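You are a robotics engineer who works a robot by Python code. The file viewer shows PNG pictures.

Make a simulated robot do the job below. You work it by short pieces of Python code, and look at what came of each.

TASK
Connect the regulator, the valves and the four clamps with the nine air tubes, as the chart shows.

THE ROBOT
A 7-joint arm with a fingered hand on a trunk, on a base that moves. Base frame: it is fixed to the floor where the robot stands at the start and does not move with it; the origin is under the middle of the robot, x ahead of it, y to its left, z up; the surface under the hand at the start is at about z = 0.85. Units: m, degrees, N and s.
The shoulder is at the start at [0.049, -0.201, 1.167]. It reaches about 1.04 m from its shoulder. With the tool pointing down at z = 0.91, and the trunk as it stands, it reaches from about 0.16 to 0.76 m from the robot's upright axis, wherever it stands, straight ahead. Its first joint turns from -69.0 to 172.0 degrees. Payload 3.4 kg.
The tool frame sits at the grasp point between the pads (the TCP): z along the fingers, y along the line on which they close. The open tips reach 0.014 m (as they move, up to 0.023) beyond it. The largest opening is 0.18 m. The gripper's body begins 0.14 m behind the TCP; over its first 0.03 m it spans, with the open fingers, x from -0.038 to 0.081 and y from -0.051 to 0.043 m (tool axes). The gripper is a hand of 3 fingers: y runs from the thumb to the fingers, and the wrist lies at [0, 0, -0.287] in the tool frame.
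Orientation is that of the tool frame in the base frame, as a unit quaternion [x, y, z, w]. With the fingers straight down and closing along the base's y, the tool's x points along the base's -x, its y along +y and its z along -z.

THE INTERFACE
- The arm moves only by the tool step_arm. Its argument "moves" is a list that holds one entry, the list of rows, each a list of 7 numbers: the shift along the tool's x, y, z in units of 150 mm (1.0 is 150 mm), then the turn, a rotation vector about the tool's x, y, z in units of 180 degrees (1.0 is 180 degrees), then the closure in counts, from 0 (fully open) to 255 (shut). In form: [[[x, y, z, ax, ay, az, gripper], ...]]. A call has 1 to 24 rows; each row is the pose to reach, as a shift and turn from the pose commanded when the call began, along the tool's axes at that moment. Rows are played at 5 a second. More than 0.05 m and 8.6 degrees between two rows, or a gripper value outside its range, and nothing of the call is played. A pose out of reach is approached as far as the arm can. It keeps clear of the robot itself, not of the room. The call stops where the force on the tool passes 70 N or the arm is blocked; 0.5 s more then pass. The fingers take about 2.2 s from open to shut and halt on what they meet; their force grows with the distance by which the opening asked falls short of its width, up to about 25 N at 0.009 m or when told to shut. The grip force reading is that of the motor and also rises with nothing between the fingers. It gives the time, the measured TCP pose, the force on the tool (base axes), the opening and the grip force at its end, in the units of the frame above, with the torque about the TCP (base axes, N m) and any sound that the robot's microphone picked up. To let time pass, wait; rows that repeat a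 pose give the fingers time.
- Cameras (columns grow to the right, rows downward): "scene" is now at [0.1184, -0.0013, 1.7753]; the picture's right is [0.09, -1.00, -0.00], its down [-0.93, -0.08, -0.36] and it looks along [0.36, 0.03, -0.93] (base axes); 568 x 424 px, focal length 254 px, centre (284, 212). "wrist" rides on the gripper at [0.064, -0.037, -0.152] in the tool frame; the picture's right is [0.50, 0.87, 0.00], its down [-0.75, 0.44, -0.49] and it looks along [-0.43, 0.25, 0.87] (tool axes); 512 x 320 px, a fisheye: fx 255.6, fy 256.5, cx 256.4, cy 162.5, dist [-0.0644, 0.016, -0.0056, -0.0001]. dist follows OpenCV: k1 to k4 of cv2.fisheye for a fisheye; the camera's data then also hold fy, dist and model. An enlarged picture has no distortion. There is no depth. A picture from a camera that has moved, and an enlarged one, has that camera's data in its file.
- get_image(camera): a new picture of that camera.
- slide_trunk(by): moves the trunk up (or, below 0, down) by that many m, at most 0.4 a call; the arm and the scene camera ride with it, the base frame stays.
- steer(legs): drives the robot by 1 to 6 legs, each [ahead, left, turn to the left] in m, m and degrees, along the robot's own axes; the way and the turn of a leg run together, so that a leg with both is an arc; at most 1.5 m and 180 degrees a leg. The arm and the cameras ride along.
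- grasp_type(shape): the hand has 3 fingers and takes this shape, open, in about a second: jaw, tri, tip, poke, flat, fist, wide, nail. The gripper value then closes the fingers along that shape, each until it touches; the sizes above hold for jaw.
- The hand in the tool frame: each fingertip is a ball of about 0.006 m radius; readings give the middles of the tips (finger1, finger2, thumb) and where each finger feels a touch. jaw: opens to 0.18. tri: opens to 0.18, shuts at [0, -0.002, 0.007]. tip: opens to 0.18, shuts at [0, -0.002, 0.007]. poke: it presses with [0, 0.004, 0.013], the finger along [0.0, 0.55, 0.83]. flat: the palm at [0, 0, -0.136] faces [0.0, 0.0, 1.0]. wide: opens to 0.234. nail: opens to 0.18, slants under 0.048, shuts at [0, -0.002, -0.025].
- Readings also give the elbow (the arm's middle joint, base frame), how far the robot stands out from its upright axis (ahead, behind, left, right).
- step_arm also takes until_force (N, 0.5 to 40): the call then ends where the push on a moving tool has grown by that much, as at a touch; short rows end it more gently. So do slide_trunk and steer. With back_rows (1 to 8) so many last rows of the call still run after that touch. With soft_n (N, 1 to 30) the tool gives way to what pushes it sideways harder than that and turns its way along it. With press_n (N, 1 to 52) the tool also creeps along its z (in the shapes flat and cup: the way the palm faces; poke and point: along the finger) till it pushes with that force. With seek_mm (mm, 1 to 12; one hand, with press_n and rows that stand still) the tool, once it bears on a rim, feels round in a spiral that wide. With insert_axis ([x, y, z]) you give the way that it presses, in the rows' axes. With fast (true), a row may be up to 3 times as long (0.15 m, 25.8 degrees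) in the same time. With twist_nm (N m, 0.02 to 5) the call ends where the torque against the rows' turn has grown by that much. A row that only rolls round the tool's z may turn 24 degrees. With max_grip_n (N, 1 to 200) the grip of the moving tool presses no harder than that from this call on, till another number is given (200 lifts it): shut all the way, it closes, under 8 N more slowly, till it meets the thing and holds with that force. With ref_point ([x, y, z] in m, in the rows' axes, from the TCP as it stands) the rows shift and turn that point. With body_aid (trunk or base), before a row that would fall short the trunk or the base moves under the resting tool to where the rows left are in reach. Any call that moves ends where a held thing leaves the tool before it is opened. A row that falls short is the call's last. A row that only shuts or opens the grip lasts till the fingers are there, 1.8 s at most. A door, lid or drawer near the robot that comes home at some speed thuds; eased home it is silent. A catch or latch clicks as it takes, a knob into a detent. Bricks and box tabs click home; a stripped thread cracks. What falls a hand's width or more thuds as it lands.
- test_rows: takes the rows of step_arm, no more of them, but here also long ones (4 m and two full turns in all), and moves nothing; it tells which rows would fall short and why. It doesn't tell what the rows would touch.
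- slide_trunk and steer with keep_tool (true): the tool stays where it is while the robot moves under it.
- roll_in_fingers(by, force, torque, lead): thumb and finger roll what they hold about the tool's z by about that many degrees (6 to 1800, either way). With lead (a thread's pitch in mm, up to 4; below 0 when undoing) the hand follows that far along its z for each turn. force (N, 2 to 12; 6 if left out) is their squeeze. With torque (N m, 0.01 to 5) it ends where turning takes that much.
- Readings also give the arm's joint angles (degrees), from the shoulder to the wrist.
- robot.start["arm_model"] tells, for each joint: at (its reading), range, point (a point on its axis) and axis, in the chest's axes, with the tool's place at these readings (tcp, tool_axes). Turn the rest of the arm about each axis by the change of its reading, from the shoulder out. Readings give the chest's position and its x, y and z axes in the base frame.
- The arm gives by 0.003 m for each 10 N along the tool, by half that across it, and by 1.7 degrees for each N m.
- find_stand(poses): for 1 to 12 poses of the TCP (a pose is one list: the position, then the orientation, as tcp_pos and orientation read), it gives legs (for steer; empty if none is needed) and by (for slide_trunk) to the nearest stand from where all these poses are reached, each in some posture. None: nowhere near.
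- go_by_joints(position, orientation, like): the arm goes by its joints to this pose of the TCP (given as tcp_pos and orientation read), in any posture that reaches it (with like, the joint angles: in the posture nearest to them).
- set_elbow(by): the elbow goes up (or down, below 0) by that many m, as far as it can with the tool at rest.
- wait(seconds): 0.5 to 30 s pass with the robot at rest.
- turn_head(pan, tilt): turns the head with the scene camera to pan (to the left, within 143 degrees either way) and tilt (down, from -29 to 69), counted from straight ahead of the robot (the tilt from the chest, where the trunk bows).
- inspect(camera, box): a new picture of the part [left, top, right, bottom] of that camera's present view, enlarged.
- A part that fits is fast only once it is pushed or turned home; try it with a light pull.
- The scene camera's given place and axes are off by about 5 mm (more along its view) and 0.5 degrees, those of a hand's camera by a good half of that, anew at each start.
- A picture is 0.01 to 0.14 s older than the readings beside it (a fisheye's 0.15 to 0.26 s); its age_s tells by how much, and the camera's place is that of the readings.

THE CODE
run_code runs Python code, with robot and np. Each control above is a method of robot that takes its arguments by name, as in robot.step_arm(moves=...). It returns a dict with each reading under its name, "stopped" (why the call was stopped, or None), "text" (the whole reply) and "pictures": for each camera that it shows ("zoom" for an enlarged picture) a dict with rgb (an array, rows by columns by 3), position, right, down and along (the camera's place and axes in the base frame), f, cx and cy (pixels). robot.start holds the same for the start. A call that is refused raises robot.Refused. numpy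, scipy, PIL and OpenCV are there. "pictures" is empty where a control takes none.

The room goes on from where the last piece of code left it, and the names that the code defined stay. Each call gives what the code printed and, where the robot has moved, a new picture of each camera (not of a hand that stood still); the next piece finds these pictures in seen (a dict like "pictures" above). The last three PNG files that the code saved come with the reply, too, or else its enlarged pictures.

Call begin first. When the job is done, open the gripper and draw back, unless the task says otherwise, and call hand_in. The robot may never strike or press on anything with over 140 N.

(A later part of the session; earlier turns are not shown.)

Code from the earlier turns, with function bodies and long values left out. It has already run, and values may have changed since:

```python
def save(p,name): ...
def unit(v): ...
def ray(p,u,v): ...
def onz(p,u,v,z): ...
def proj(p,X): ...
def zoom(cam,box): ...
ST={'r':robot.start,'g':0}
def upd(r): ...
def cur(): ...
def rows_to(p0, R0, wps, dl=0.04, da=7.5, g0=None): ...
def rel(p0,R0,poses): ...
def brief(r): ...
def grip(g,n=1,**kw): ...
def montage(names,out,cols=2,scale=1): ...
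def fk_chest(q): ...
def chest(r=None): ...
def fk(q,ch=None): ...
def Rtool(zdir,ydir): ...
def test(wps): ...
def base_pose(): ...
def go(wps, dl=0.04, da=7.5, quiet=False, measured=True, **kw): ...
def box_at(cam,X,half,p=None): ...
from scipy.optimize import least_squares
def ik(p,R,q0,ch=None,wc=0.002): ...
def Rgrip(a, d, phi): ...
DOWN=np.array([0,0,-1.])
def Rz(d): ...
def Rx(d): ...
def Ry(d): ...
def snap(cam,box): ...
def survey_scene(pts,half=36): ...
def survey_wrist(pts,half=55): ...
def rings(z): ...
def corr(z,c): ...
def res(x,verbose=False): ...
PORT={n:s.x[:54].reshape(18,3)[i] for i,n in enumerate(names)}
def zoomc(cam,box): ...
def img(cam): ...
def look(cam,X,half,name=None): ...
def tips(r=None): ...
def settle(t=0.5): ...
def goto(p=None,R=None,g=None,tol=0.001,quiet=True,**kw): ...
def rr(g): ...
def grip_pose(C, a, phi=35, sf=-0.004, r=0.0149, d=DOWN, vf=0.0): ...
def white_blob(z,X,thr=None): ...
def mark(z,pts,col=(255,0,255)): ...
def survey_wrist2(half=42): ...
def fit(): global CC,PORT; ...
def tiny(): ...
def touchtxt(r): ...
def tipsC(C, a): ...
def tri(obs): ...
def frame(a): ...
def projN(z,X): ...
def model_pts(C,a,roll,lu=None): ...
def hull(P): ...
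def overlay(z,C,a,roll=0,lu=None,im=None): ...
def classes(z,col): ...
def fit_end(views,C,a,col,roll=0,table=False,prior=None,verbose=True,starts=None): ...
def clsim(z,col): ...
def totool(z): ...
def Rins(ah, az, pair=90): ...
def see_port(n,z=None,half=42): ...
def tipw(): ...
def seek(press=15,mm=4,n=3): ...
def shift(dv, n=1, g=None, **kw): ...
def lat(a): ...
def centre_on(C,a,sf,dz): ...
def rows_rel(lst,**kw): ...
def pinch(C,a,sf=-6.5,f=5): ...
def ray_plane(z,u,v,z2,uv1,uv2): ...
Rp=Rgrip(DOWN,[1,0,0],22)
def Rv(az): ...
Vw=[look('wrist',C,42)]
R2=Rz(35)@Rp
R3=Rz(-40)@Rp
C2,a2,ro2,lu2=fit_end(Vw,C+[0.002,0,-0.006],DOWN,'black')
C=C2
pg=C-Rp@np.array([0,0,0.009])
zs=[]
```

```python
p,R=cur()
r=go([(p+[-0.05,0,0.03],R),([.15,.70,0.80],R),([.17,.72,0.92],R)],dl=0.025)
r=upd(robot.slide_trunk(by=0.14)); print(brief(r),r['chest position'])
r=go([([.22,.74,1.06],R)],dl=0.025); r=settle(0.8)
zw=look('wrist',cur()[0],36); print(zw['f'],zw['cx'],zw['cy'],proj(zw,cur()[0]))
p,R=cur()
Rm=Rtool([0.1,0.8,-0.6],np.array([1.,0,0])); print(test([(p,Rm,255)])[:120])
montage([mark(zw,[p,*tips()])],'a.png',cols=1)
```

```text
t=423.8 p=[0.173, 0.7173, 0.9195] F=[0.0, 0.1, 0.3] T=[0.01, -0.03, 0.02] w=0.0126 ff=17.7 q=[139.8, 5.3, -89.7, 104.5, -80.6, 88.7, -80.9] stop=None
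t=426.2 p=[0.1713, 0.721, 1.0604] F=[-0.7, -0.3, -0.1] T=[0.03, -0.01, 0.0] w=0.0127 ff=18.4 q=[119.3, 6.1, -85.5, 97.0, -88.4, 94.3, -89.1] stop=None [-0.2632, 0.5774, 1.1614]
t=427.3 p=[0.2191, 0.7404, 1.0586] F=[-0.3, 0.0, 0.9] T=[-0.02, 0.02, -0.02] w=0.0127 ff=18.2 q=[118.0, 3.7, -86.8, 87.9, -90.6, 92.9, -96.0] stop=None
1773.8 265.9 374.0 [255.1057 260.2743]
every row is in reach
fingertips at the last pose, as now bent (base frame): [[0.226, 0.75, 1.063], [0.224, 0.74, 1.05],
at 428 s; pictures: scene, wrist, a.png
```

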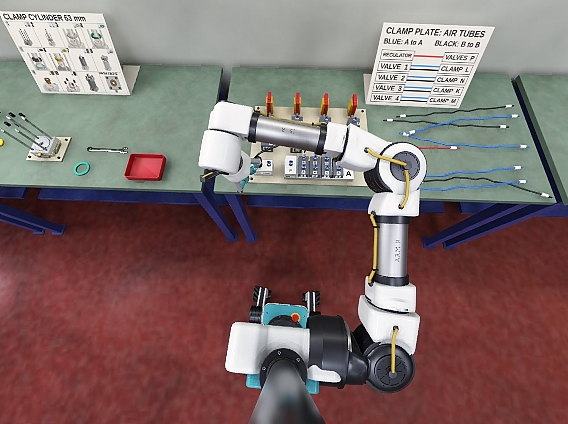

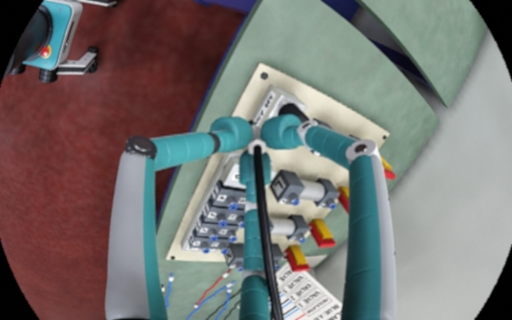

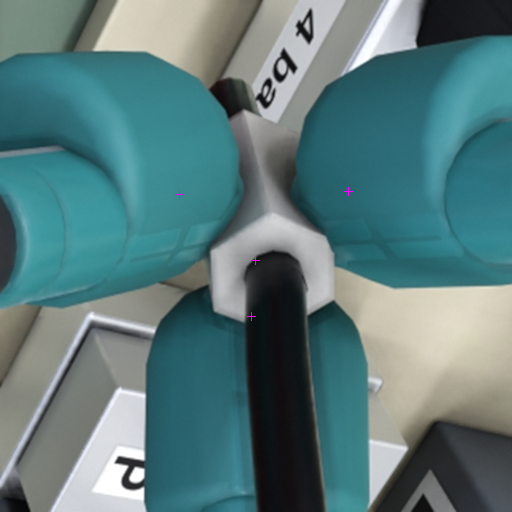

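```python
r=go([(p+[0,0,0.0],Rm)],da=6); r=settle(0.8)
zs1=look('scene',cur()[0]+cur()[1][:,2]*0.015,20); zw2=look('wrist',cur()[0],36)
V=[totool(zw2),totool(zs1)]
Ch,ah,roh,luh=fit_end(V,[0,-0.001,0.011],unit([0,-0.15,1]),'black',roll=20)
print('tip',Ch+ah*0.0277)
montage([overlay(z,Ch,ah,roh,luh) for z in V],'a.png')
```

```text
t=431.4 p=[0.2189, 0.7409, 1.0596] F=[0.1, 0.8, 0.4] T=[-0.02, -0.02, -0.03] w=0.0125 ff=17.7 q=[86.2, 32.7, -68.6, 102.8, -80.3, 56.2, -111.9] stop=None
fit [ 0.0055 -0.002   0.0012] [ 0.2574 -0.2926  0.9209] roll 5.2 score 176.0
tip [ 0.0127 -0.0101  0.0267]
at 432 s; pictures: scene, wrist, a.png
```

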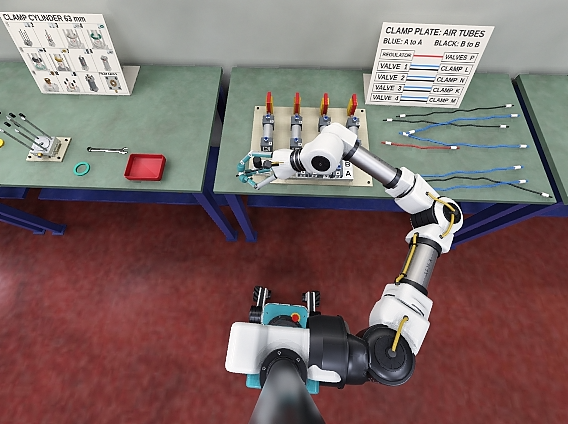

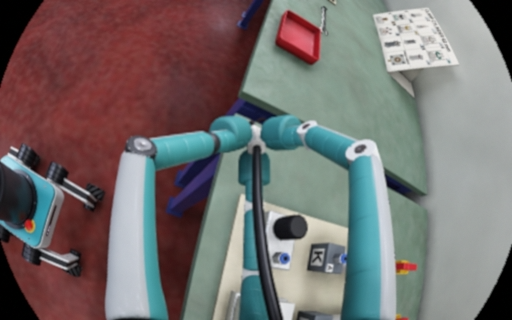

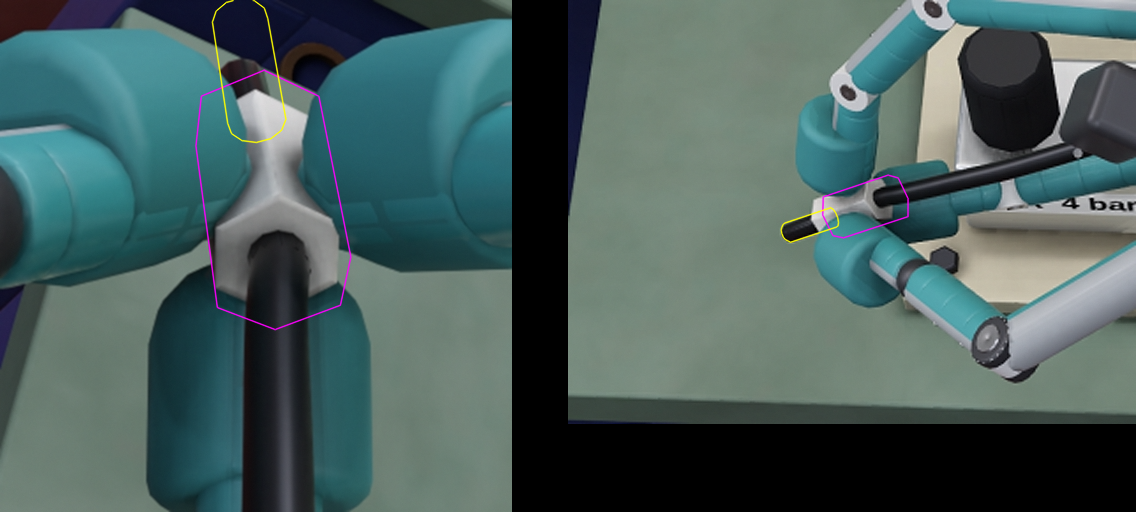

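```python
def solve_hand(obs,cen=None,sig=0.8):
    # obs: (view in tool frame, s along axis from rear face in m, u, v)
    ft=np.array(ST['r']['fingertips']); cen=ft.mean(0) if cen is None else cen
    def f(x):
        B=x[:3]*1e-3;a=unit([x[3]*.03,x[4]*.03,1]);out=[]
        for z,s,u,v in obs:
            X=B+a*s; d=np.linalg.norm(X-z['position'])
            out+=list((proj(z,X)-[u,v])/z['f']*d*1e3/(0.35 if z['cam']=='wrist' else 0.9))
        w=cen-B;w=w-a*(w@a); out+=list(w*1e3/sig); out.append((x[2]+1)/5)
        return np.array(out)
    s=least_squares(f,np.zeros(5));x=s.x;B=x[:3]*1e-3;a=unit([x[3]*.03,x[4]*.03,1])
    print('rear',B,'axis',a,'phi',round(np.degrees(np.arccos(a[2])),1),'tip',B+a*0.0387,'res',s.fun.round(1))
    return B,a,B+a*0.0387
LT=0.0387
solve_hand([(V[0],0,277,256),(V[0],LT,243,86)])
B,ah,tiph=solve_hand([(V[0],0,277,256),(V[0],LT,243,86),(V[1],0,310,197),(V[1],LT,218,234)])
montage([overlay(z,B+ah*0.011,ah,30,np.array([0.5,0.866,0])) for z in V],'a.png',scale=0.7)
```

```text
rear [-0.      0.0018  0.0019] axis [ 0.0284 -0.1341  0.9906] phi 7.9 tip [ 0.0011 -0.0034  0.0402] res [-0.6  0.2 -0.1  0.  -1.2 -1.2 -0.1  0.6]
rear [0.0001 0.002  0.0019] axis [ 0.0273 -0.1374  0.9901] phi 8.1 tip [ 0.0012 -0.0033  0.0402] res [ 0.1  0.1  0.3 -0.1  0.5  2.1  0.6  0.9 -1.4 -1.5 -0.2  0.6]
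at 432 s; pictures: a.png
```

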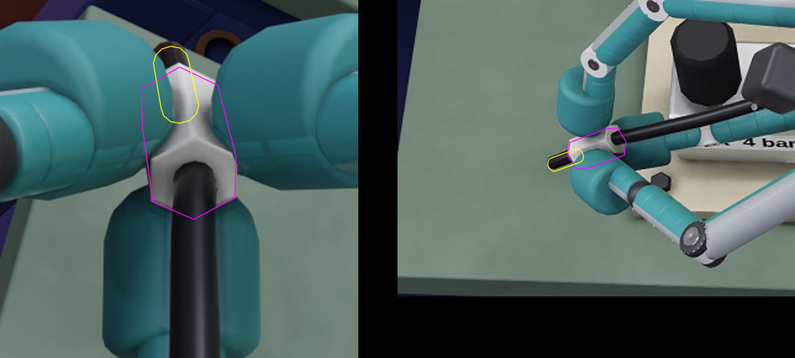

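```python
def azim(v): return float(np.degrees(np.arctan2(v[1],v[0])))
r=go([([.24,.76,1.08],Rins(ah,-55))],da=6)
r=upd(robot.steer(legs=[[0.24,0.06,0]])); print(brief(r),r['robot x, y, heading'])
Ri=Rins(ah,-160)
r=go([([.52,.76,1.08],Rins(ah,-120)),([.574,.64,1.06],Ri)],dl=0.02,da=6)
def over(n,h): return PORT[n]+[0,0,h]-Ri@tiph
r=go([(over('LB',0.03),Ri)],dl=0.015); r=settle(1.0)
X,za=see_port('LB'); print(X,PORT['LB'],tipw())
zw=look('wrist',cur()[0],36); zb=look('scene',[.47,.58,.98],55)
montage([mark(za,[PORT['LB'],tipw()]),overlay(totool(zw),B+ah*0.011,ah,30,np.array([0.5,0.866,0])),zb['rgb']],'a.png',cols=3,scale=0.8)
```

```text
t=435.5 p=[0.2406, 0.7614, 1.0796] F=[0.3, -0.1, -0.4] T=[0.02, -0.02, -0.01] w=0.0125 ff=17.6 q=[117.5, -8.9, -88.7, 54.0, -78.1, 105.9, -61.4] stop=None
t=438.2 p=[0.4826, 0.8202, 1.0809] F=[-0.3, 0.2, 0.5] T=[0.02, 0.0, -0.02] w=0.012 ff=18.1 q=[117.4, -8.8, -88.7, 54.0, -78.0, 105.8, -61.6] stop=None [-0.0536, 0.6392, 0.1]
t=442.3 p=[0.5737, 0.6387, 1.0581] F=[0.4, 0.2, -0.2] T=[-0.01, -0.02, 0.0] w=0.012 ff=17.9 q=[114.9, 10.4, -98.1, 50.0, -68.8, 105.1, 20.5] stop=None
t=443.9 p=[0.5761, 0.5956, 1.0013] F=[0.7, 0.5, 0.0] T=[-0.04, 0.0, -0.02] w=0.0119 ff=17.6 q=[110.4, 17.2, -99.8, 57.6, -71.3, 99.8, 20.1] stop=None
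[0.5747 0.5949 0.9287] [0.5742 0.5945 0.9287] [0.574  0.5951 0.9609]
at 445 s; pictures: scene, wrist, a.png
```

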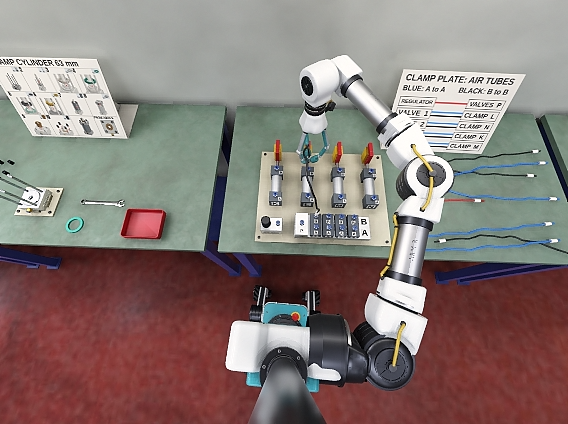

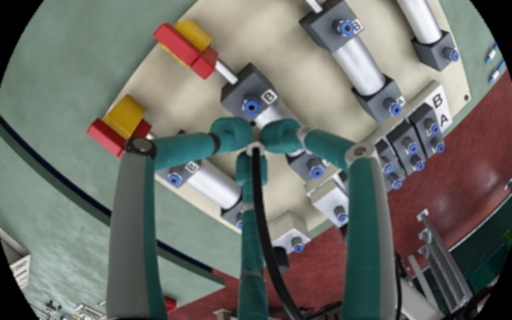

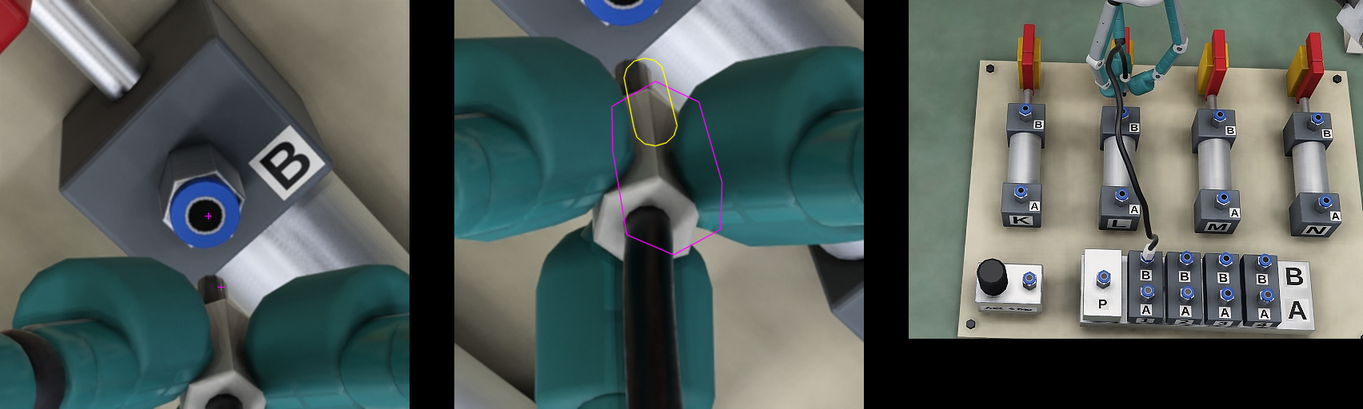

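```python
print(ST['r']['fingertips'])
zt=totool(zw)
B,ah,tiph=solve_hand([(zt,0,240,274),(zt,LT,222,100)])
def hexim(z): return overlay(totool(z),B+ah*0.011,ah,30,np.array([0.5,0.866,0]))
Ri=Rins(ah,-160)
def approach(n,h=0.016):
    r=go([(PORT[n]+[0,0,h]-Ri@tiph,Ri)],dl=0.01,quiet=True,until_force=5); r=settle(0.6)
    X,z=see_port(n); print('port seen',X,'survey',PORT[n],'tip',tipw(),r['mean force'])
    return (PORT[n] if X is None else X),z
X,za=approach('LB')
zw=look('wrist',cur()[0],36)
montage([mark(za,[X,tipw()]),hexim(zw)],'a.png',scale=0.8)
```

```text
[[0.0046, 0.0064, 0.0056], [-0.0106, 0.0017, 0.0058], [-0.0001, -0.0088, 0.0064]]
rear [-0.0026 -0.0003  0.0014] axis [ 0.0578 -0.1057  0.9927] phi 6.9 tip [-0.0003 -0.0044  0.0398] res [0.3 0.  0.  0.  0.3 0.7 0.1 0.5]
port seen [0.5737 0.5932 0.9287] survey [0.5742 0.5945 0.9287] tip [0.5735 0.594  0.9445] [-0.06, 0.31, -0.29]
at 447 s; pictures: scene, wrist, a.png
```

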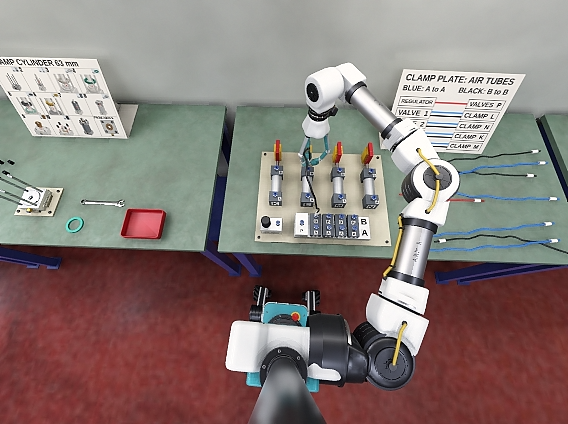

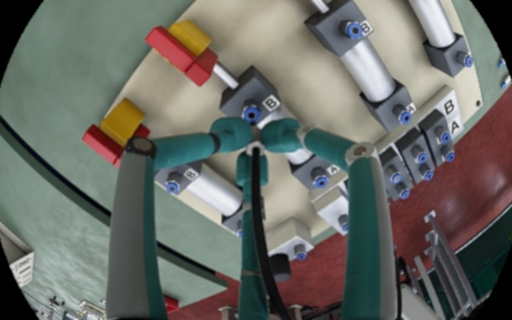

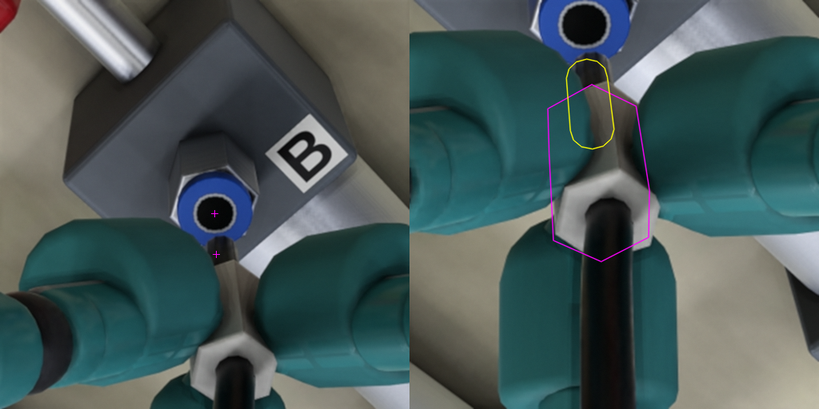

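```python
def heard(r): return [l for l in r['text'].split('\n') if l.startswith('heard') or 'since the first' in l]
def insert(n,X,press=15):
    d=X-tipw(); r=shift([d[0],d[1],d[2]+0.004],3)
    r=shift([0,0,-0.012],12,until_force=3); print('touch depth',(tipw()-X).round(4),r['force'],bool(r['stopped']),heard(r))
    z1=look('wrist',PORT[n]+[0,0,.008],36)
    r=seek(press); print('seek',(tipw()-X).round(4),heard(r),r['stopped'],r['mean force'])
    return z1
def pulltest(f=6):
    r=settle(); z0=r['tcp_pos'][2]; f0=r['mean force'][2]
    r=shift([0,0,0.008],8,until_force=f+max(f0,0)); st=bool(r['stopped'])
    r=settle(); dz=r['tcp_pos'][2]-z0; print('pull: F0',f0,'stopped',st,'F',r['mean force'],'dz',round(dz,4))
    ok=st and r['mean force'][2]<-1.5
    if ok: shift([0,0,-0.0015])
    return ok
z1=insert('LB',X)
ok=pulltest(); print(ok)
montage([z1['rgb'],look('scene',PORT['LB']+[0,0,.01],18)['rgb']],'a.png',scale=0.8)
```

```text
touch depth [ 0.0006  0.0012 -0.0027] [0.4, 0.1, 1.7] True []
seek [ 0.0068 -0.0022 -0.0235] ['the tool went since the first touch: [0.0054, -0.0051, -0.0199]'] stopped in row 3: it sank and bears again, or is held from two sides; the commanded pose is now the measured one [0.25, -1.09, 7.27]
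pull: F0 1.94 stopped False F [-1.69, -0.51, -3.04] dz 0.0077
False
at 462 s; pictures: scene, wrist, a.png
```

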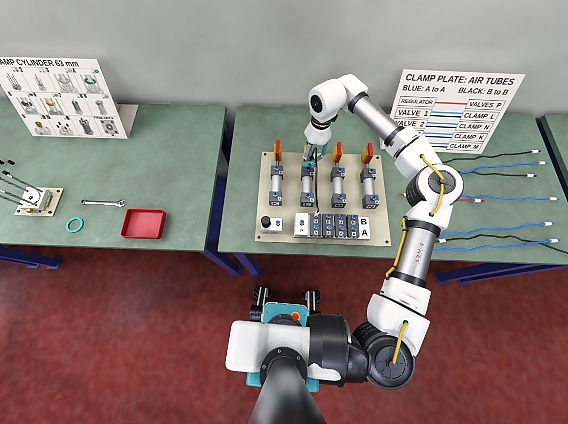

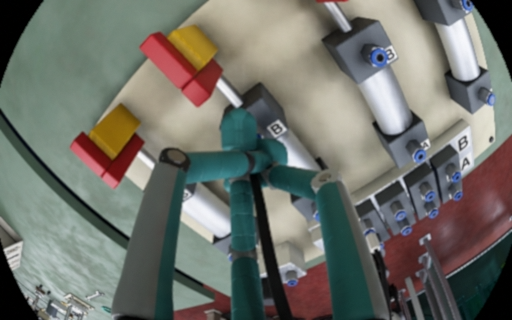

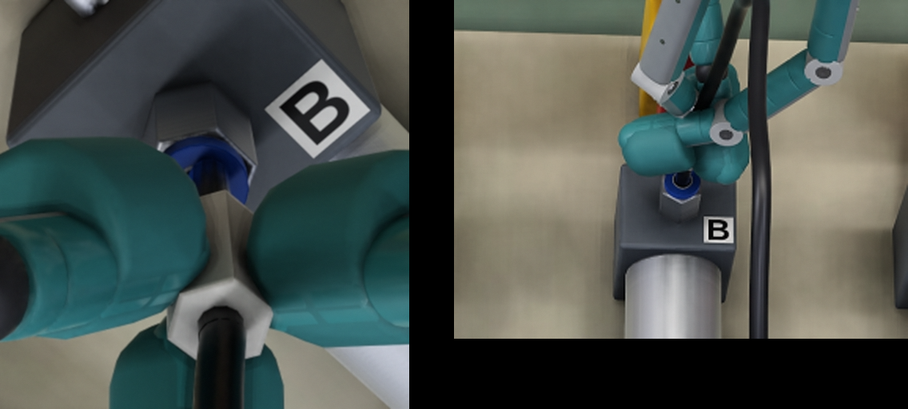

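```python
r=ST['r']; print(r['fingertips'],touchtxt(r),r['gripper_width'],r['finger_force']); print(tips()-X)
montage([look('scene',PORT['LB']+[0,0,.02],11)['rgb'],look('wrist',cur()[0],50)['rgb'],look('scene',[.48,.58,1.0],50)['rgb']],'a.png',cols=3,scale=0.9)
```

```text
[[-0.0314, -0.0012, -0.0058], [0.0143, -0.0213, -0.0031], [0.0007, 0.0193, -0.0007]] ['touch: [[-0.0095, 0.0058, -0.015], -, [-0.0024, 0.0023, -0.0158]]'] 0.0 10.0
[[-0.0026  0.0208  0.0323]
 [ 0.034  -0.0125  0.0249]
 [-0.0087 -0.0166  0.0258]]
at 462 s; pictures: a.png
```

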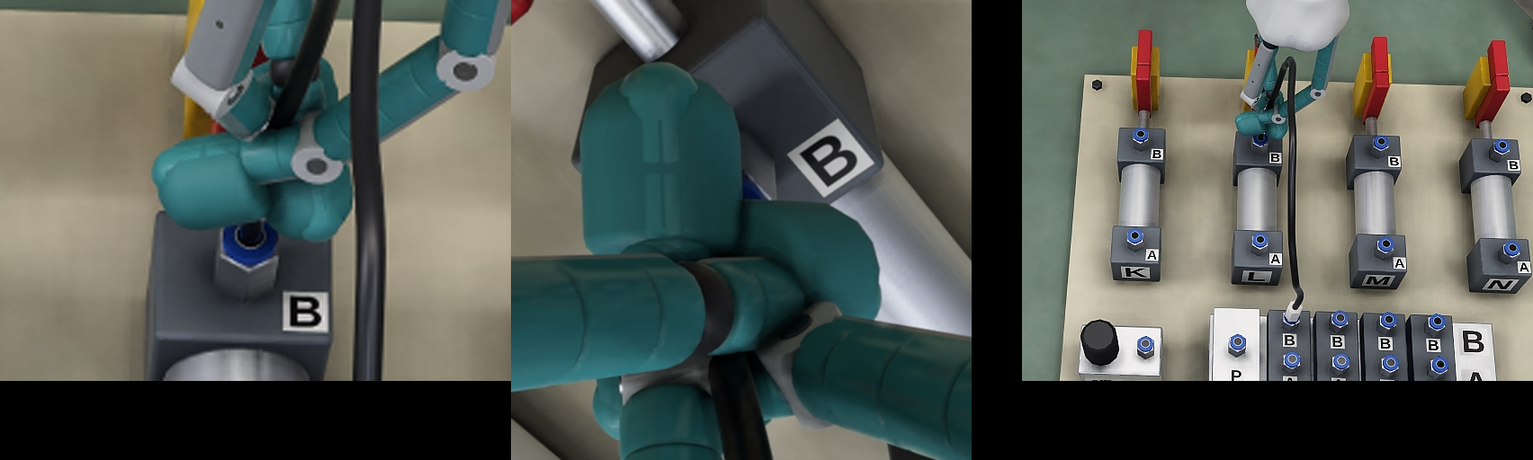

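```python
p,R=cur(); H=p+R@np.array([-0.006,0.004,-0.0155]); print(H-X)
d=X-H; r=shift([d[0]*0.7,d[1]*0.7,0],2); print(r['force'],r['fingertips'])
r=shift([0,0,-0.016],16,until_force=12); print(brief(r),heard(r),touchtxt(r)); r=settle(); print(r['mean force'],r['fingertips'],heard(r))
montage([look('scene',PORT['LB']+[0,0,.02],11)['rgb'],look('wrist',cur()[0],50)['rgb']],'a.png',cols=2,scale=0.9)
```

```text
[ 0.0037 -0.005   0.0402]
[-1.0, -1.3, 0.9] [[-0.0307, -0.0026, -0.0051], [0.0127, -0.0212, -0.0015], [0.0007, 0.0193, -0.0007]]
t=466.7 p=[0.5779, 0.5893, 0.9473] F=[0.3, -1.2, 0.5] T=[0.0, 0.0, 0.02] w=0.0 ff=17.9 q=[105.7, 22.9, -98.3, 65.5, -74.6, 91.2, 17.8] stop=stopped in row 14: the force on the tool changed by as much as was asked; the commanded pose now lies on the row's line, as far along as the tool got [] []
[-0.77, -1.93, 2.06] [[-0.0319, -0.001, -0.0069], [0.0141, -0.021, -0.0029], [-0.0002, 0.0205, -0.0017]] []
at 467 s; pictures: scene, wrist, a.png
```

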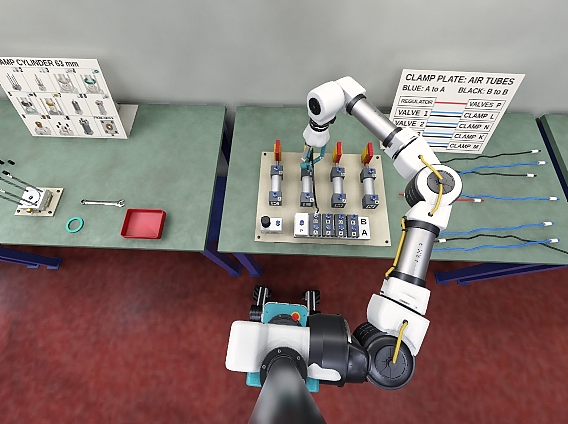

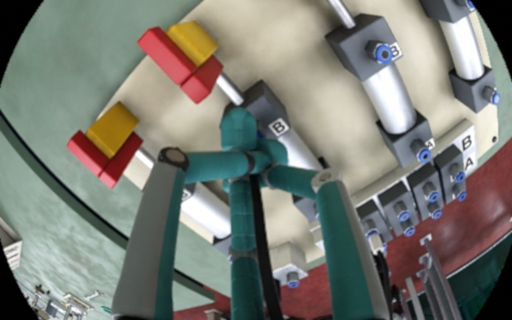

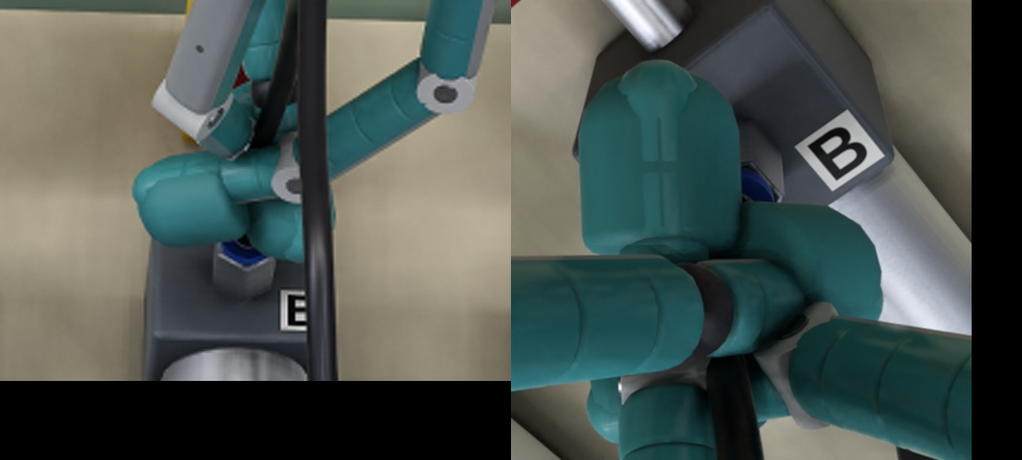

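```python
r=shift([0,0,0.002]); r=grip(205,3); r=settle(1.0); print(brief(r),r['fingertips'],heard(r))
montage([look('scene',PORT['LB']+[0,0,.02],14)['rgb'],look('wrist',cur()[0],50)['rgb']],'a.png',cols=2,scale=0.9)
```

```text
t=470.6 p=[0.5782, 0.5896, 0.9479] F=[0.4, -0.1, -0.6] T=[-0.03, 0.01, 0.0] w=0.0345 ff=0.1 q=[105.8, 22.7, -98.4, 65.5, -74.7, 91.5, 18.0] stop=None [[0.0211, 0.0127, 0.0078], [-0.0202, 0.0117, 0.0083], [-0.0001, -0.0242, 0.0087]] []
at 471 s; pictures: scene, wrist, a.png
```

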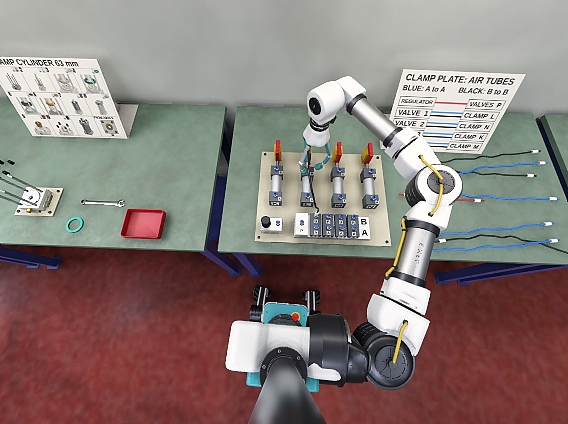

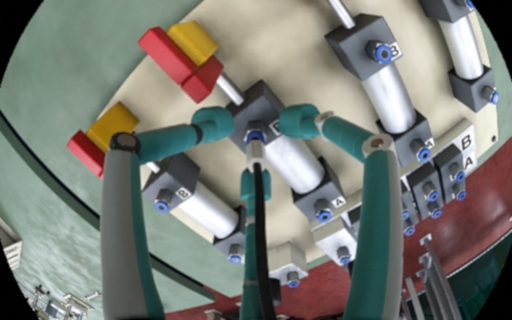

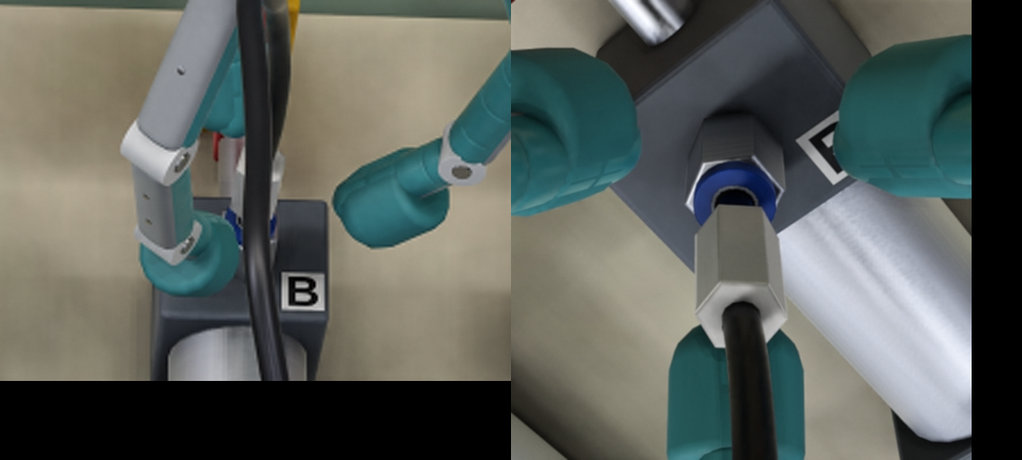

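```python
zw=look('wrist',PORT['LB']+[0,0,.018],36); zs=look('scene',PORT['LB']+[0,0,.018],11)
montage([mark(zw,[X,X+[0,0,.024]]),mark(zs,[X,X+[0,0,.024]])],'a.png')
```

```text
at 474 s; pictures: a.png
```

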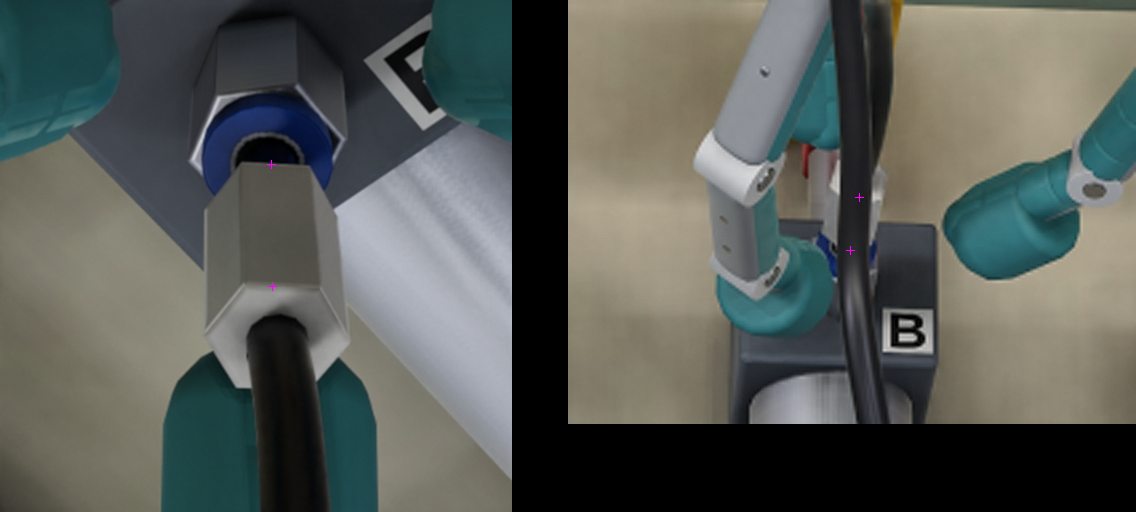

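```python
Ri=Rins(unit([0,-0.05,1]),-160)
cen=np.array([0,0,0.007])
goto(X+[0,0,0.0255]-Ri@cen,Ri,212,dl=0.006); settle()
for g in (228,236):
    r=grip(g,2,max_grip_n=6); print(g,r['gripper_width'],r['finger_force'],r['fingertips'],r['force'])
r=grip(244,2,max_grip_n=14); r=settle(); print(r['gripper_width'],r['finger_force'],r['fingertips'],r['mean force'],touchtxt(r))
z1=look('wrist',cur()[0],36)
z0=cur()[0][2]
for i in range(6):
    r=shift([0,0,-0.002],2); print(round((cur()[0][2]-z0)*1e3,1),r['force'],r['finger_force'],r['fingertips'],heard(r))
    if heard(r) or r['force'][2]>16: break
montage([z1['rgb'],look('wrist',cur()[0],36)['rgb']],'a.png',scale=0.8)
```

```text
228 0.0183 0.0 [[0.0147, 0.0084, 0.0082], [-0.0132, 0.0077, 0.007], [0.0001, -0.0159, 0.0072]] [0.1, -0.6, -1.5]
236 0.0129 0.0 [[0.011, 0.0069, 0.0064], [-0.012, 0.0073, 0.0067], [0.0004, -0.0127, 0.0077]] [0.3, 0.9, -0.1]
0.0114 7.8 [[0.0075, 0.0052, 0.0069], [-0.0101, 0.0058, 0.0064], [-0.0008, -0.0109, 0.0068]] [-0.43, 0.28, 0.13] ['touch: [[0.0052, 0.0041, 0.0058], [-0.0072, 0.0031, 0.0075], [-0.0013, -0.0064, 0.007]]']
-0.3 [0.3, 0.8, 2.6] 13.2 [[0.0074, 0.0057, 0.0054], [-0.0101, 0.0058, 0.0064], [0.0006, -0.0108, 0.0058]] []
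-1.0 [0.3, 0.8, 3.0] 13.4 [[0.0072, 0.0055, 0.0055], [-0.011, 0.0058, 0.0065], [0.0006, -0.0108, 0.0058]] []
-2.5 [0.9, -0.5, 5.1] 13.6 [[0.0072, 0.0055, 0.0055], [-0.011, 0.0058, 0.0065], [0.0006, -0.0108, 0.0058]] []
-2.9 [0.8, 0.6, 6.3] 13.2 [[0.0072, 0.0055, 0.0055], [-0.011, 0.0058, 0.0065], [0.0006, -0.0108, 0.0058]] []
-5.2 [0.0, -0.2, 9.8] 13.9 [[0.0072, 0.0055, 0.0055], [-0.011, 0.0058, 0.0065], [0.0006, -0.0108, 0.0058]] []
-6.9 [-0.5, -0.1, 8.4] 13.7 [[0.0078, 0.0041, 0.0054], [-0.011, 0.0058, 0.0065], [0.0002, -0.0096, 0.0064]] ['heard: snap']
at 488 s; pictures: scene, wrist, a.png
```

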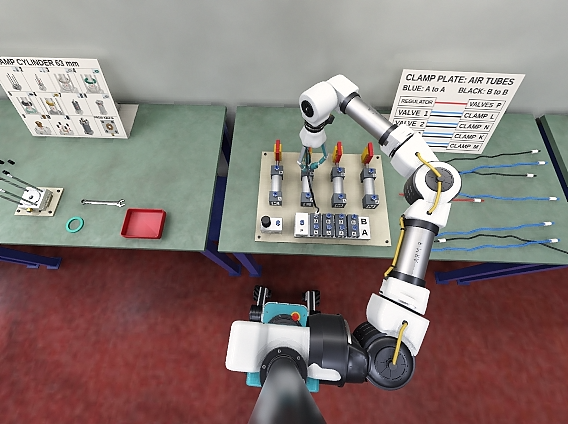

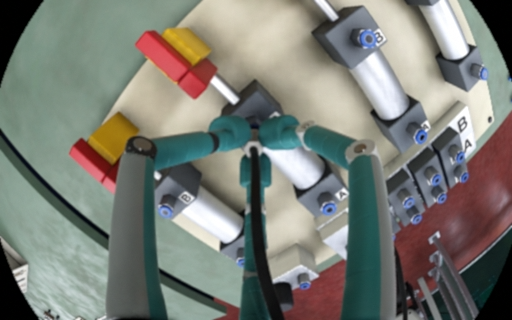

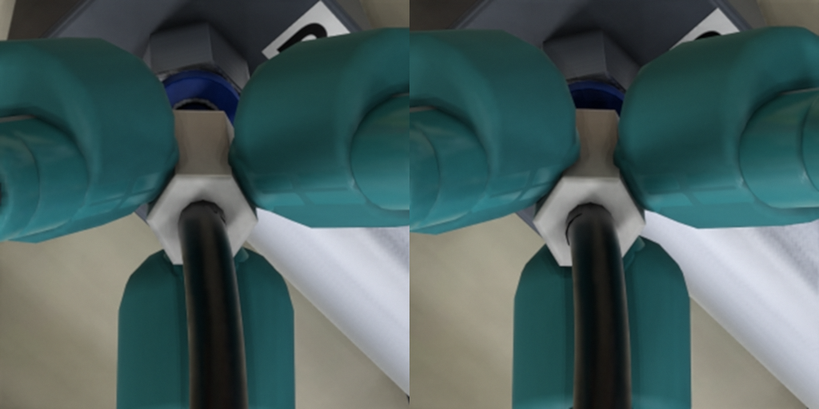

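```python
r=shift([0,0,-0.002],2); print(round((cur()[0][2]-z0)*1e3,1),r['force'],heard(r))
r=shift([0,0,0.004],2); print(round((cur()[0][2]-z0)*1e3,1),r['force'])
ok=pulltest(); print(ok)
r=grip(208,2); settle()
zw=look('wrist',PORT['LB']+[0,0,.018],36)
p,R=cur(); d=np.array([np.cos(np.radians(-160)),np.sin(np.radians(-160)),0])
r=go([(p+[0,0,0.05],R),(p-d*0.035+[0,0,0.10],R),(p-d*0.05+[0,0,0.2],R)],dl=0.012,until_force=6); r=settle(1.5)
montage([mark(zw,[X,X+[0,0,.024]]),look('scene',[.48,.58,1.0],50)['rgb']],'a.png')
```

```text
-9.9 [-0.1, -0.3, 7.3] []
-8.4 [0.8, 0.8, 2.9]
pull: F0 2.5 stopped False F [-0.25, -0.27, -1.69] dz 0.0058
False
t=504.7 p=[0.6198, 0.6094, 1.1602] F=[1.3, 0.6, -0.6] T=[0.0, 0.01, 0.02] w=0.0334 ff=0.1 q=[120.6, 3.8, -97.1, 28.4, -73.3, 112.2, 5.8] stop=None
at 506 s; pictures: scene, wrist, a.png
```

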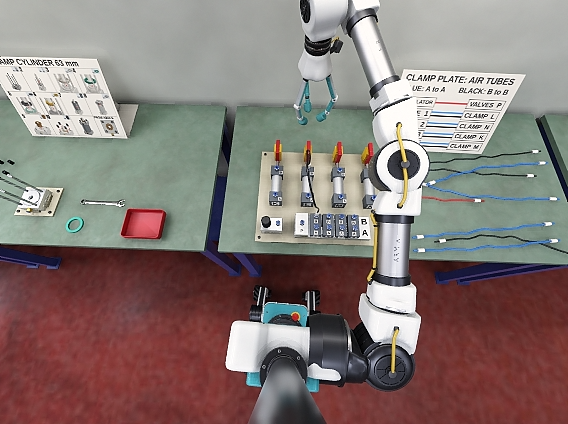

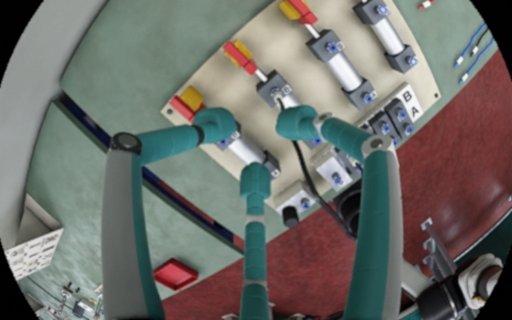

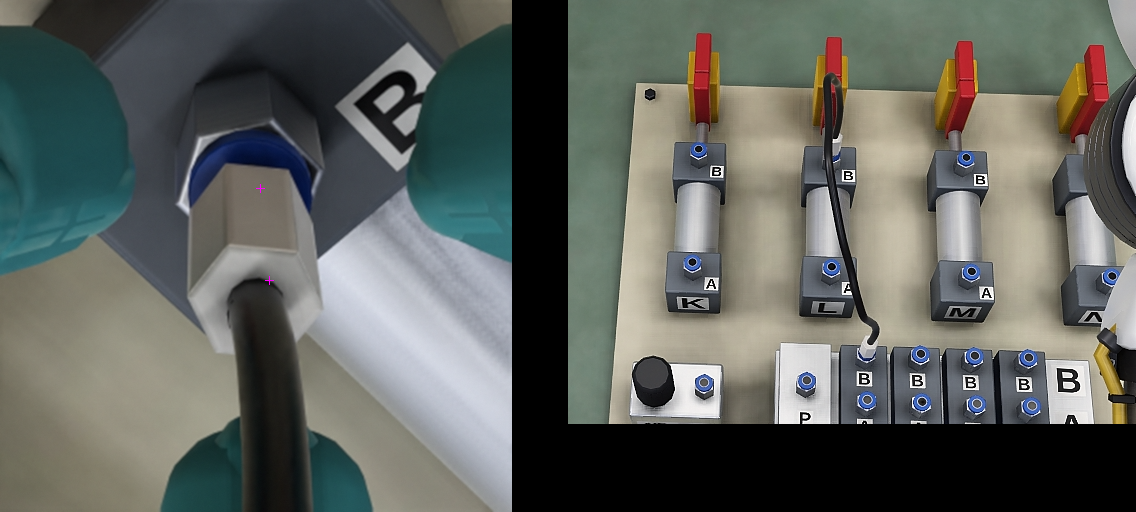

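```python
r=go([([.58,.48,1.2],Rv(-130),60),([.52,.40,1.15],Rgrip([0,1,0],DOWN,60))],dl=0.03)
Rs=Rgrip([0,1,0],DOWN,15); print(test([(np.array([.48,.42,1.0]),Rs,60)])[:100])
r=go([([.48,.42,1.02],Rs)],dl=0.02); settle(0.8)
def side(n,half=22):
    z=look('wrist',PORT[n]+[0,0,.012],half); return mark(z,[PORT[n],PORT[n]+[0,0,.0247]])
montage([side('LB'),side('1B'),look('wrist',[.48,.58,1.05],110)['rgb']],'a.png',cols=3,scale=0.9)
```

```text
t=509.1 p=[0.5226, 0.3982, 1.1496] F=[0.5, -0.6, 0.5] T=[0.01, 0.01, 0.02] w=0.1379 ff=0.1 q=[115.6, 56.1, -89.2, 73.7, -55.9, 97.9, -64.4] stop=None
every row is in reach
fingertips at the last pose, as now bent (base frame): [[0.543, 0.42, 0.962], 
t=511.1 p=[0.4796, 0.4207, 1.022] F=[0.0, 0.0, -0.2] T=[0.03, -0.01, -0.01] w=0.1379 ff=0.0 q=[80.0, 74.2, -88.9, 88.8, -15.7, 72.4, -100.4] stop=None
at 512 s; pictures: scene, wrist, a.png
```

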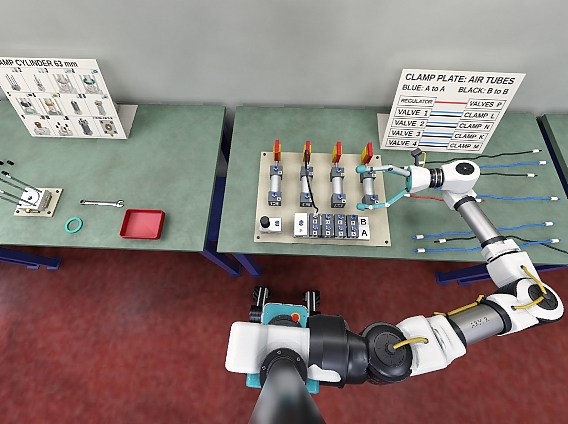

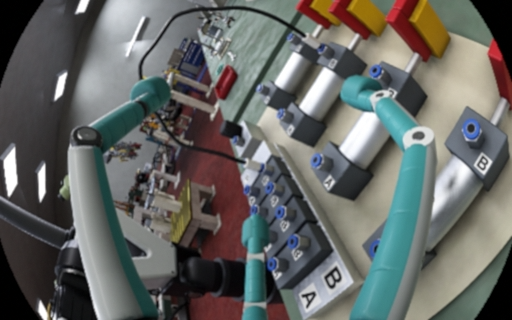

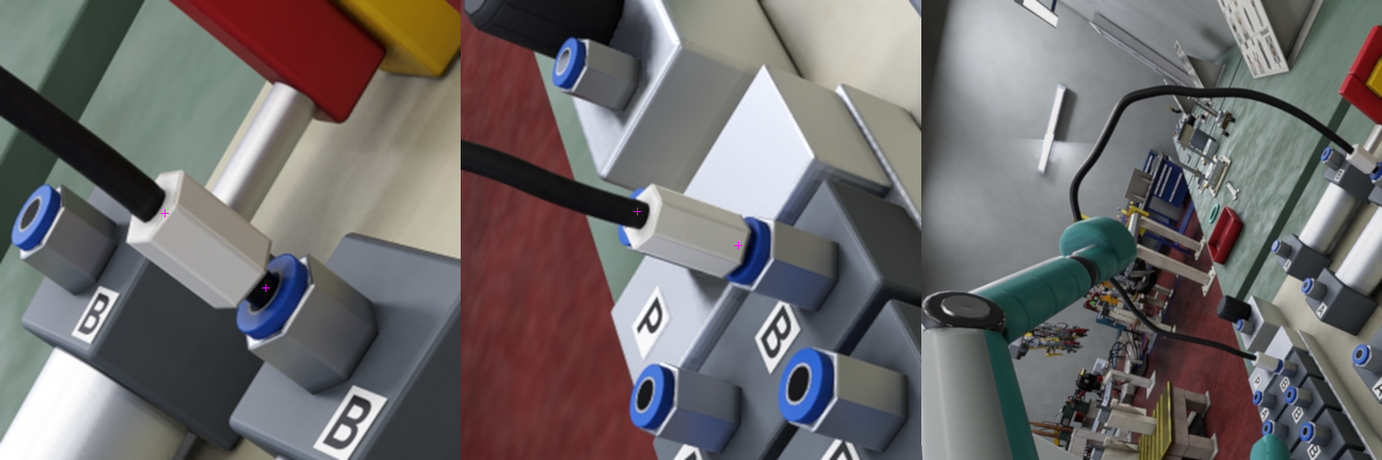

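```python
r=go([([.52,.40,1.15],Rgrip([0,1,0],DOWN,60),200),([.60,.50,1.17],Rv(-130)),([.62,.605,1.12],Ri)],dl=0.03)
r=go([(X-d*0.035+[0,0,0.10],Ri),(X+[0,0,0.07],Ri)],dl=0.012,until_force=5)
goto(X+[0,0,0.021]-Ri@cen,Ri,212,dl=0.008); settle()
def close_on(g_end=244,f=14):
    for g in (228,236):
        r=grip(g,2,max_grip_n=6)
    r=grip(g_end,2,max_grip_n=f); r=settle(); print('grip',r['gripper_width'],r['finger_force'],r['fingertips'],r['mean force'])
    return r
z1=look('wrist',cur()[0],36)
r=close_on()
z0=cur()[0][2]
for i in range(9):
    r=shift([0,0,-0.002],2); print(round((cur()[0][2]-z0)*1e3,1),r['force'],r['finger_force'],r['fingertips'],heard(r))
    if r['force'][2]>16: break
montage([z1['rgb'],look('wrist',cur()[0],36)['rgb']],'a.png',scale=0.8)
```

```text
t=516.4 p=[0.6212, 0.6062, 1.1198] F=[0.6, -0.7, -0.1] T=[-0.02, -0.01, 0.01] w=0.0378 ff=0.0 q=[119.7, 8.0, -103.6, 37.6, -67.3, 105.9, 9.4] stop=None
t=522.4 p=[0.5734, 0.5905, 0.9999] F=[0.5, 0.2, -0.9] T=[-0.03, 0.01, -0.01] w=0.0378 ff=0.1 q=[110.7, 20.7, -103.4, 65.8, -72.3, 91.6, 23.2] stop=None
grip 0.0146 9.4 [[0.0086, 0.005, 0.0061], [-0.0084, 0.0049, 0.0057], [-0.0006, -0.0113, 0.0066]] [-0.68, -0.12, 0.36]
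-1.8 [0.5, 1.1, 3.3] 14.0 [[0.0086, 0.005, 0.0061], [-0.0088, 0.0057, 0.0051], [-0.0004, -0.0092, 0.0053]] []
-2.1 [-0.1, 0.1, 5.1] 13.7 [[0.0082, 0.0042, 0.0061], [-0.0089, 0.0059, 0.0054], [-0.0004, -0.0092, 0.0053]] []
-3.1 [0.5, -0.7, 8.6] 13.6 [[0.0075, 0.006, 0.0063], [-0.009, 0.0052, 0.0046], [-0.0001, -0.0089, 0.0045]] []
-3.0 [-1.7, -1.1, 8.3] 14.3 [[0.0074, 0.0046, 0.0048], [-0.009, 0.0052, 0.0046], [-0.0006, -0.0097, 0.0047]] []
-5.5 [-0.6, -1.2, 9.4] 14.2 [[0.0074, 0.0046, 0.0048], [-0.009, 0.0052, 0.0046], [-0.0006, -0.0097, 0.0047]] []
-5.9 [-0.6, -0.9, 10.8] 14.1 [[0.0074, 0.0046, 0.0048], [-0.009, 0.0052, 0.0046], [-0.0006, -0.0097, 0.0047]] []
-7.0 [-0.9, -2.2, 13.7] 13.9 [[0.0074, 0.0046, 0.0048], [-0.009, 0.0052, 0.0046], [-0.0006, -0.0097, 0.0047]] []
-7.7 [-1.3, -0.3, 15.9] 14.6 [[0.0074, 0.0046, 0.0048], [-0.0081, 0.0049, 0.0051], [-0.0001, -0.009, 0.0045]] []
-9.3 [-0.7, -1.2, 18.3] 13.7 [[0.0091, 0.0038, 0.005], [-0.0067, 0.0059, 0.006], [-0.0001, -0.009, 0.0045]] []
at 536 s; pictures: scene, wrist, a.png
```

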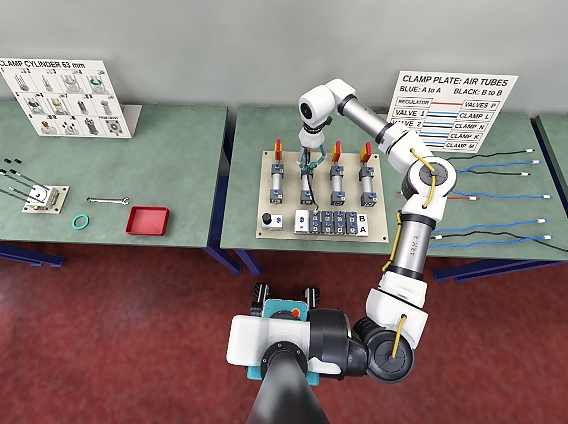

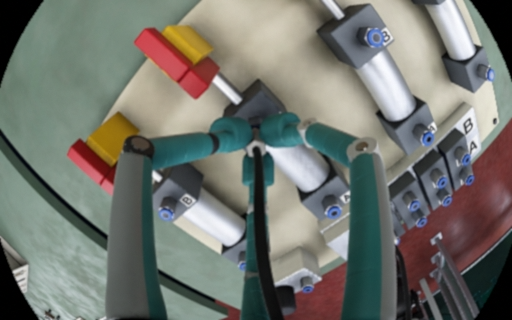

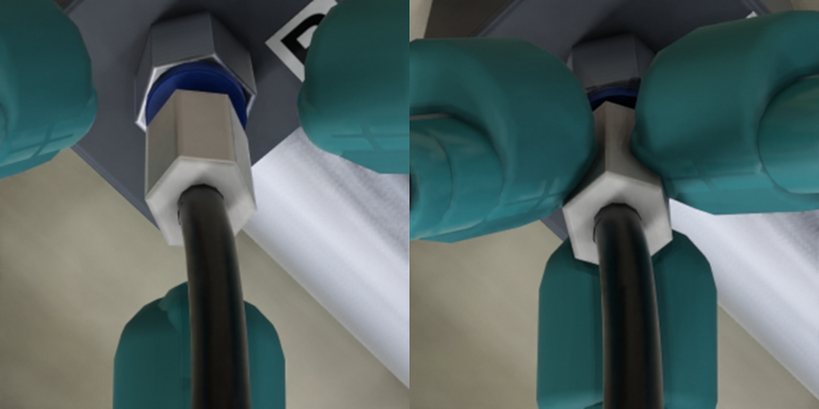

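```python
for i in range(14):
    r=shift([0,0,0.002],2); print(round((cur()[0][2]-z0)*1e3,1),r['force'],r['finger_force'],np.mean(r['fingertips'],0)[2].round(4),heard(r))
    if r['force'][2]<-6: break
r=settle(); print(r['mean force'])
montage([look('wrist',cur()[0],36)['rgb'],look('scene',PORT['LB']+[0,0,.018],11)['rgb']],'a.png',scale=0.8)
```

```text
-9.2 [-0.9, -0.1, 15.7] 14.7 0.0049 []
-8.8 [0.7, -0.5, 11.3] 14.2 0.0049 []
-9.0 [-0.6, -0.3, 9.4] 14.1 0.0049 []
-8.8 [-0.2, 0.9, 6.7] 14.3 0.0053 []
-8.1 [-0.6, 0.3, 2.9] 13.9 0.0053 []
-7.4 [-1.0, 0.4, 0.8] 10.0 0.0054 []
-5.2 [-0.7, 1.0, -2.2] 14.0 0.0059 []
-2.4 [-0.7, 0.4, -2.3] 14.0 0.0061 []
-2.1 [-0.2, 0.2, -1.0] 14.3 0.0061 []
3.1 [0.7, -0.1, -3.1] 13.8 0.0058 []
4.1 [-0.3, 0.8, 1.5] 10.5 0.0055 ['heard: pop']
3.8 [1.0, 0.1, 2.3] 10.6 0.0055 []
6.8 [0.6, -0.4, -0.4] 9.8 0.0055 []
10.6 [0.6, 0.1, -0.4] 9.6 0.0055 []
[-0.03, 0.24, -0.13]
at 549 s; pictures: scene, wrist, a.png
```

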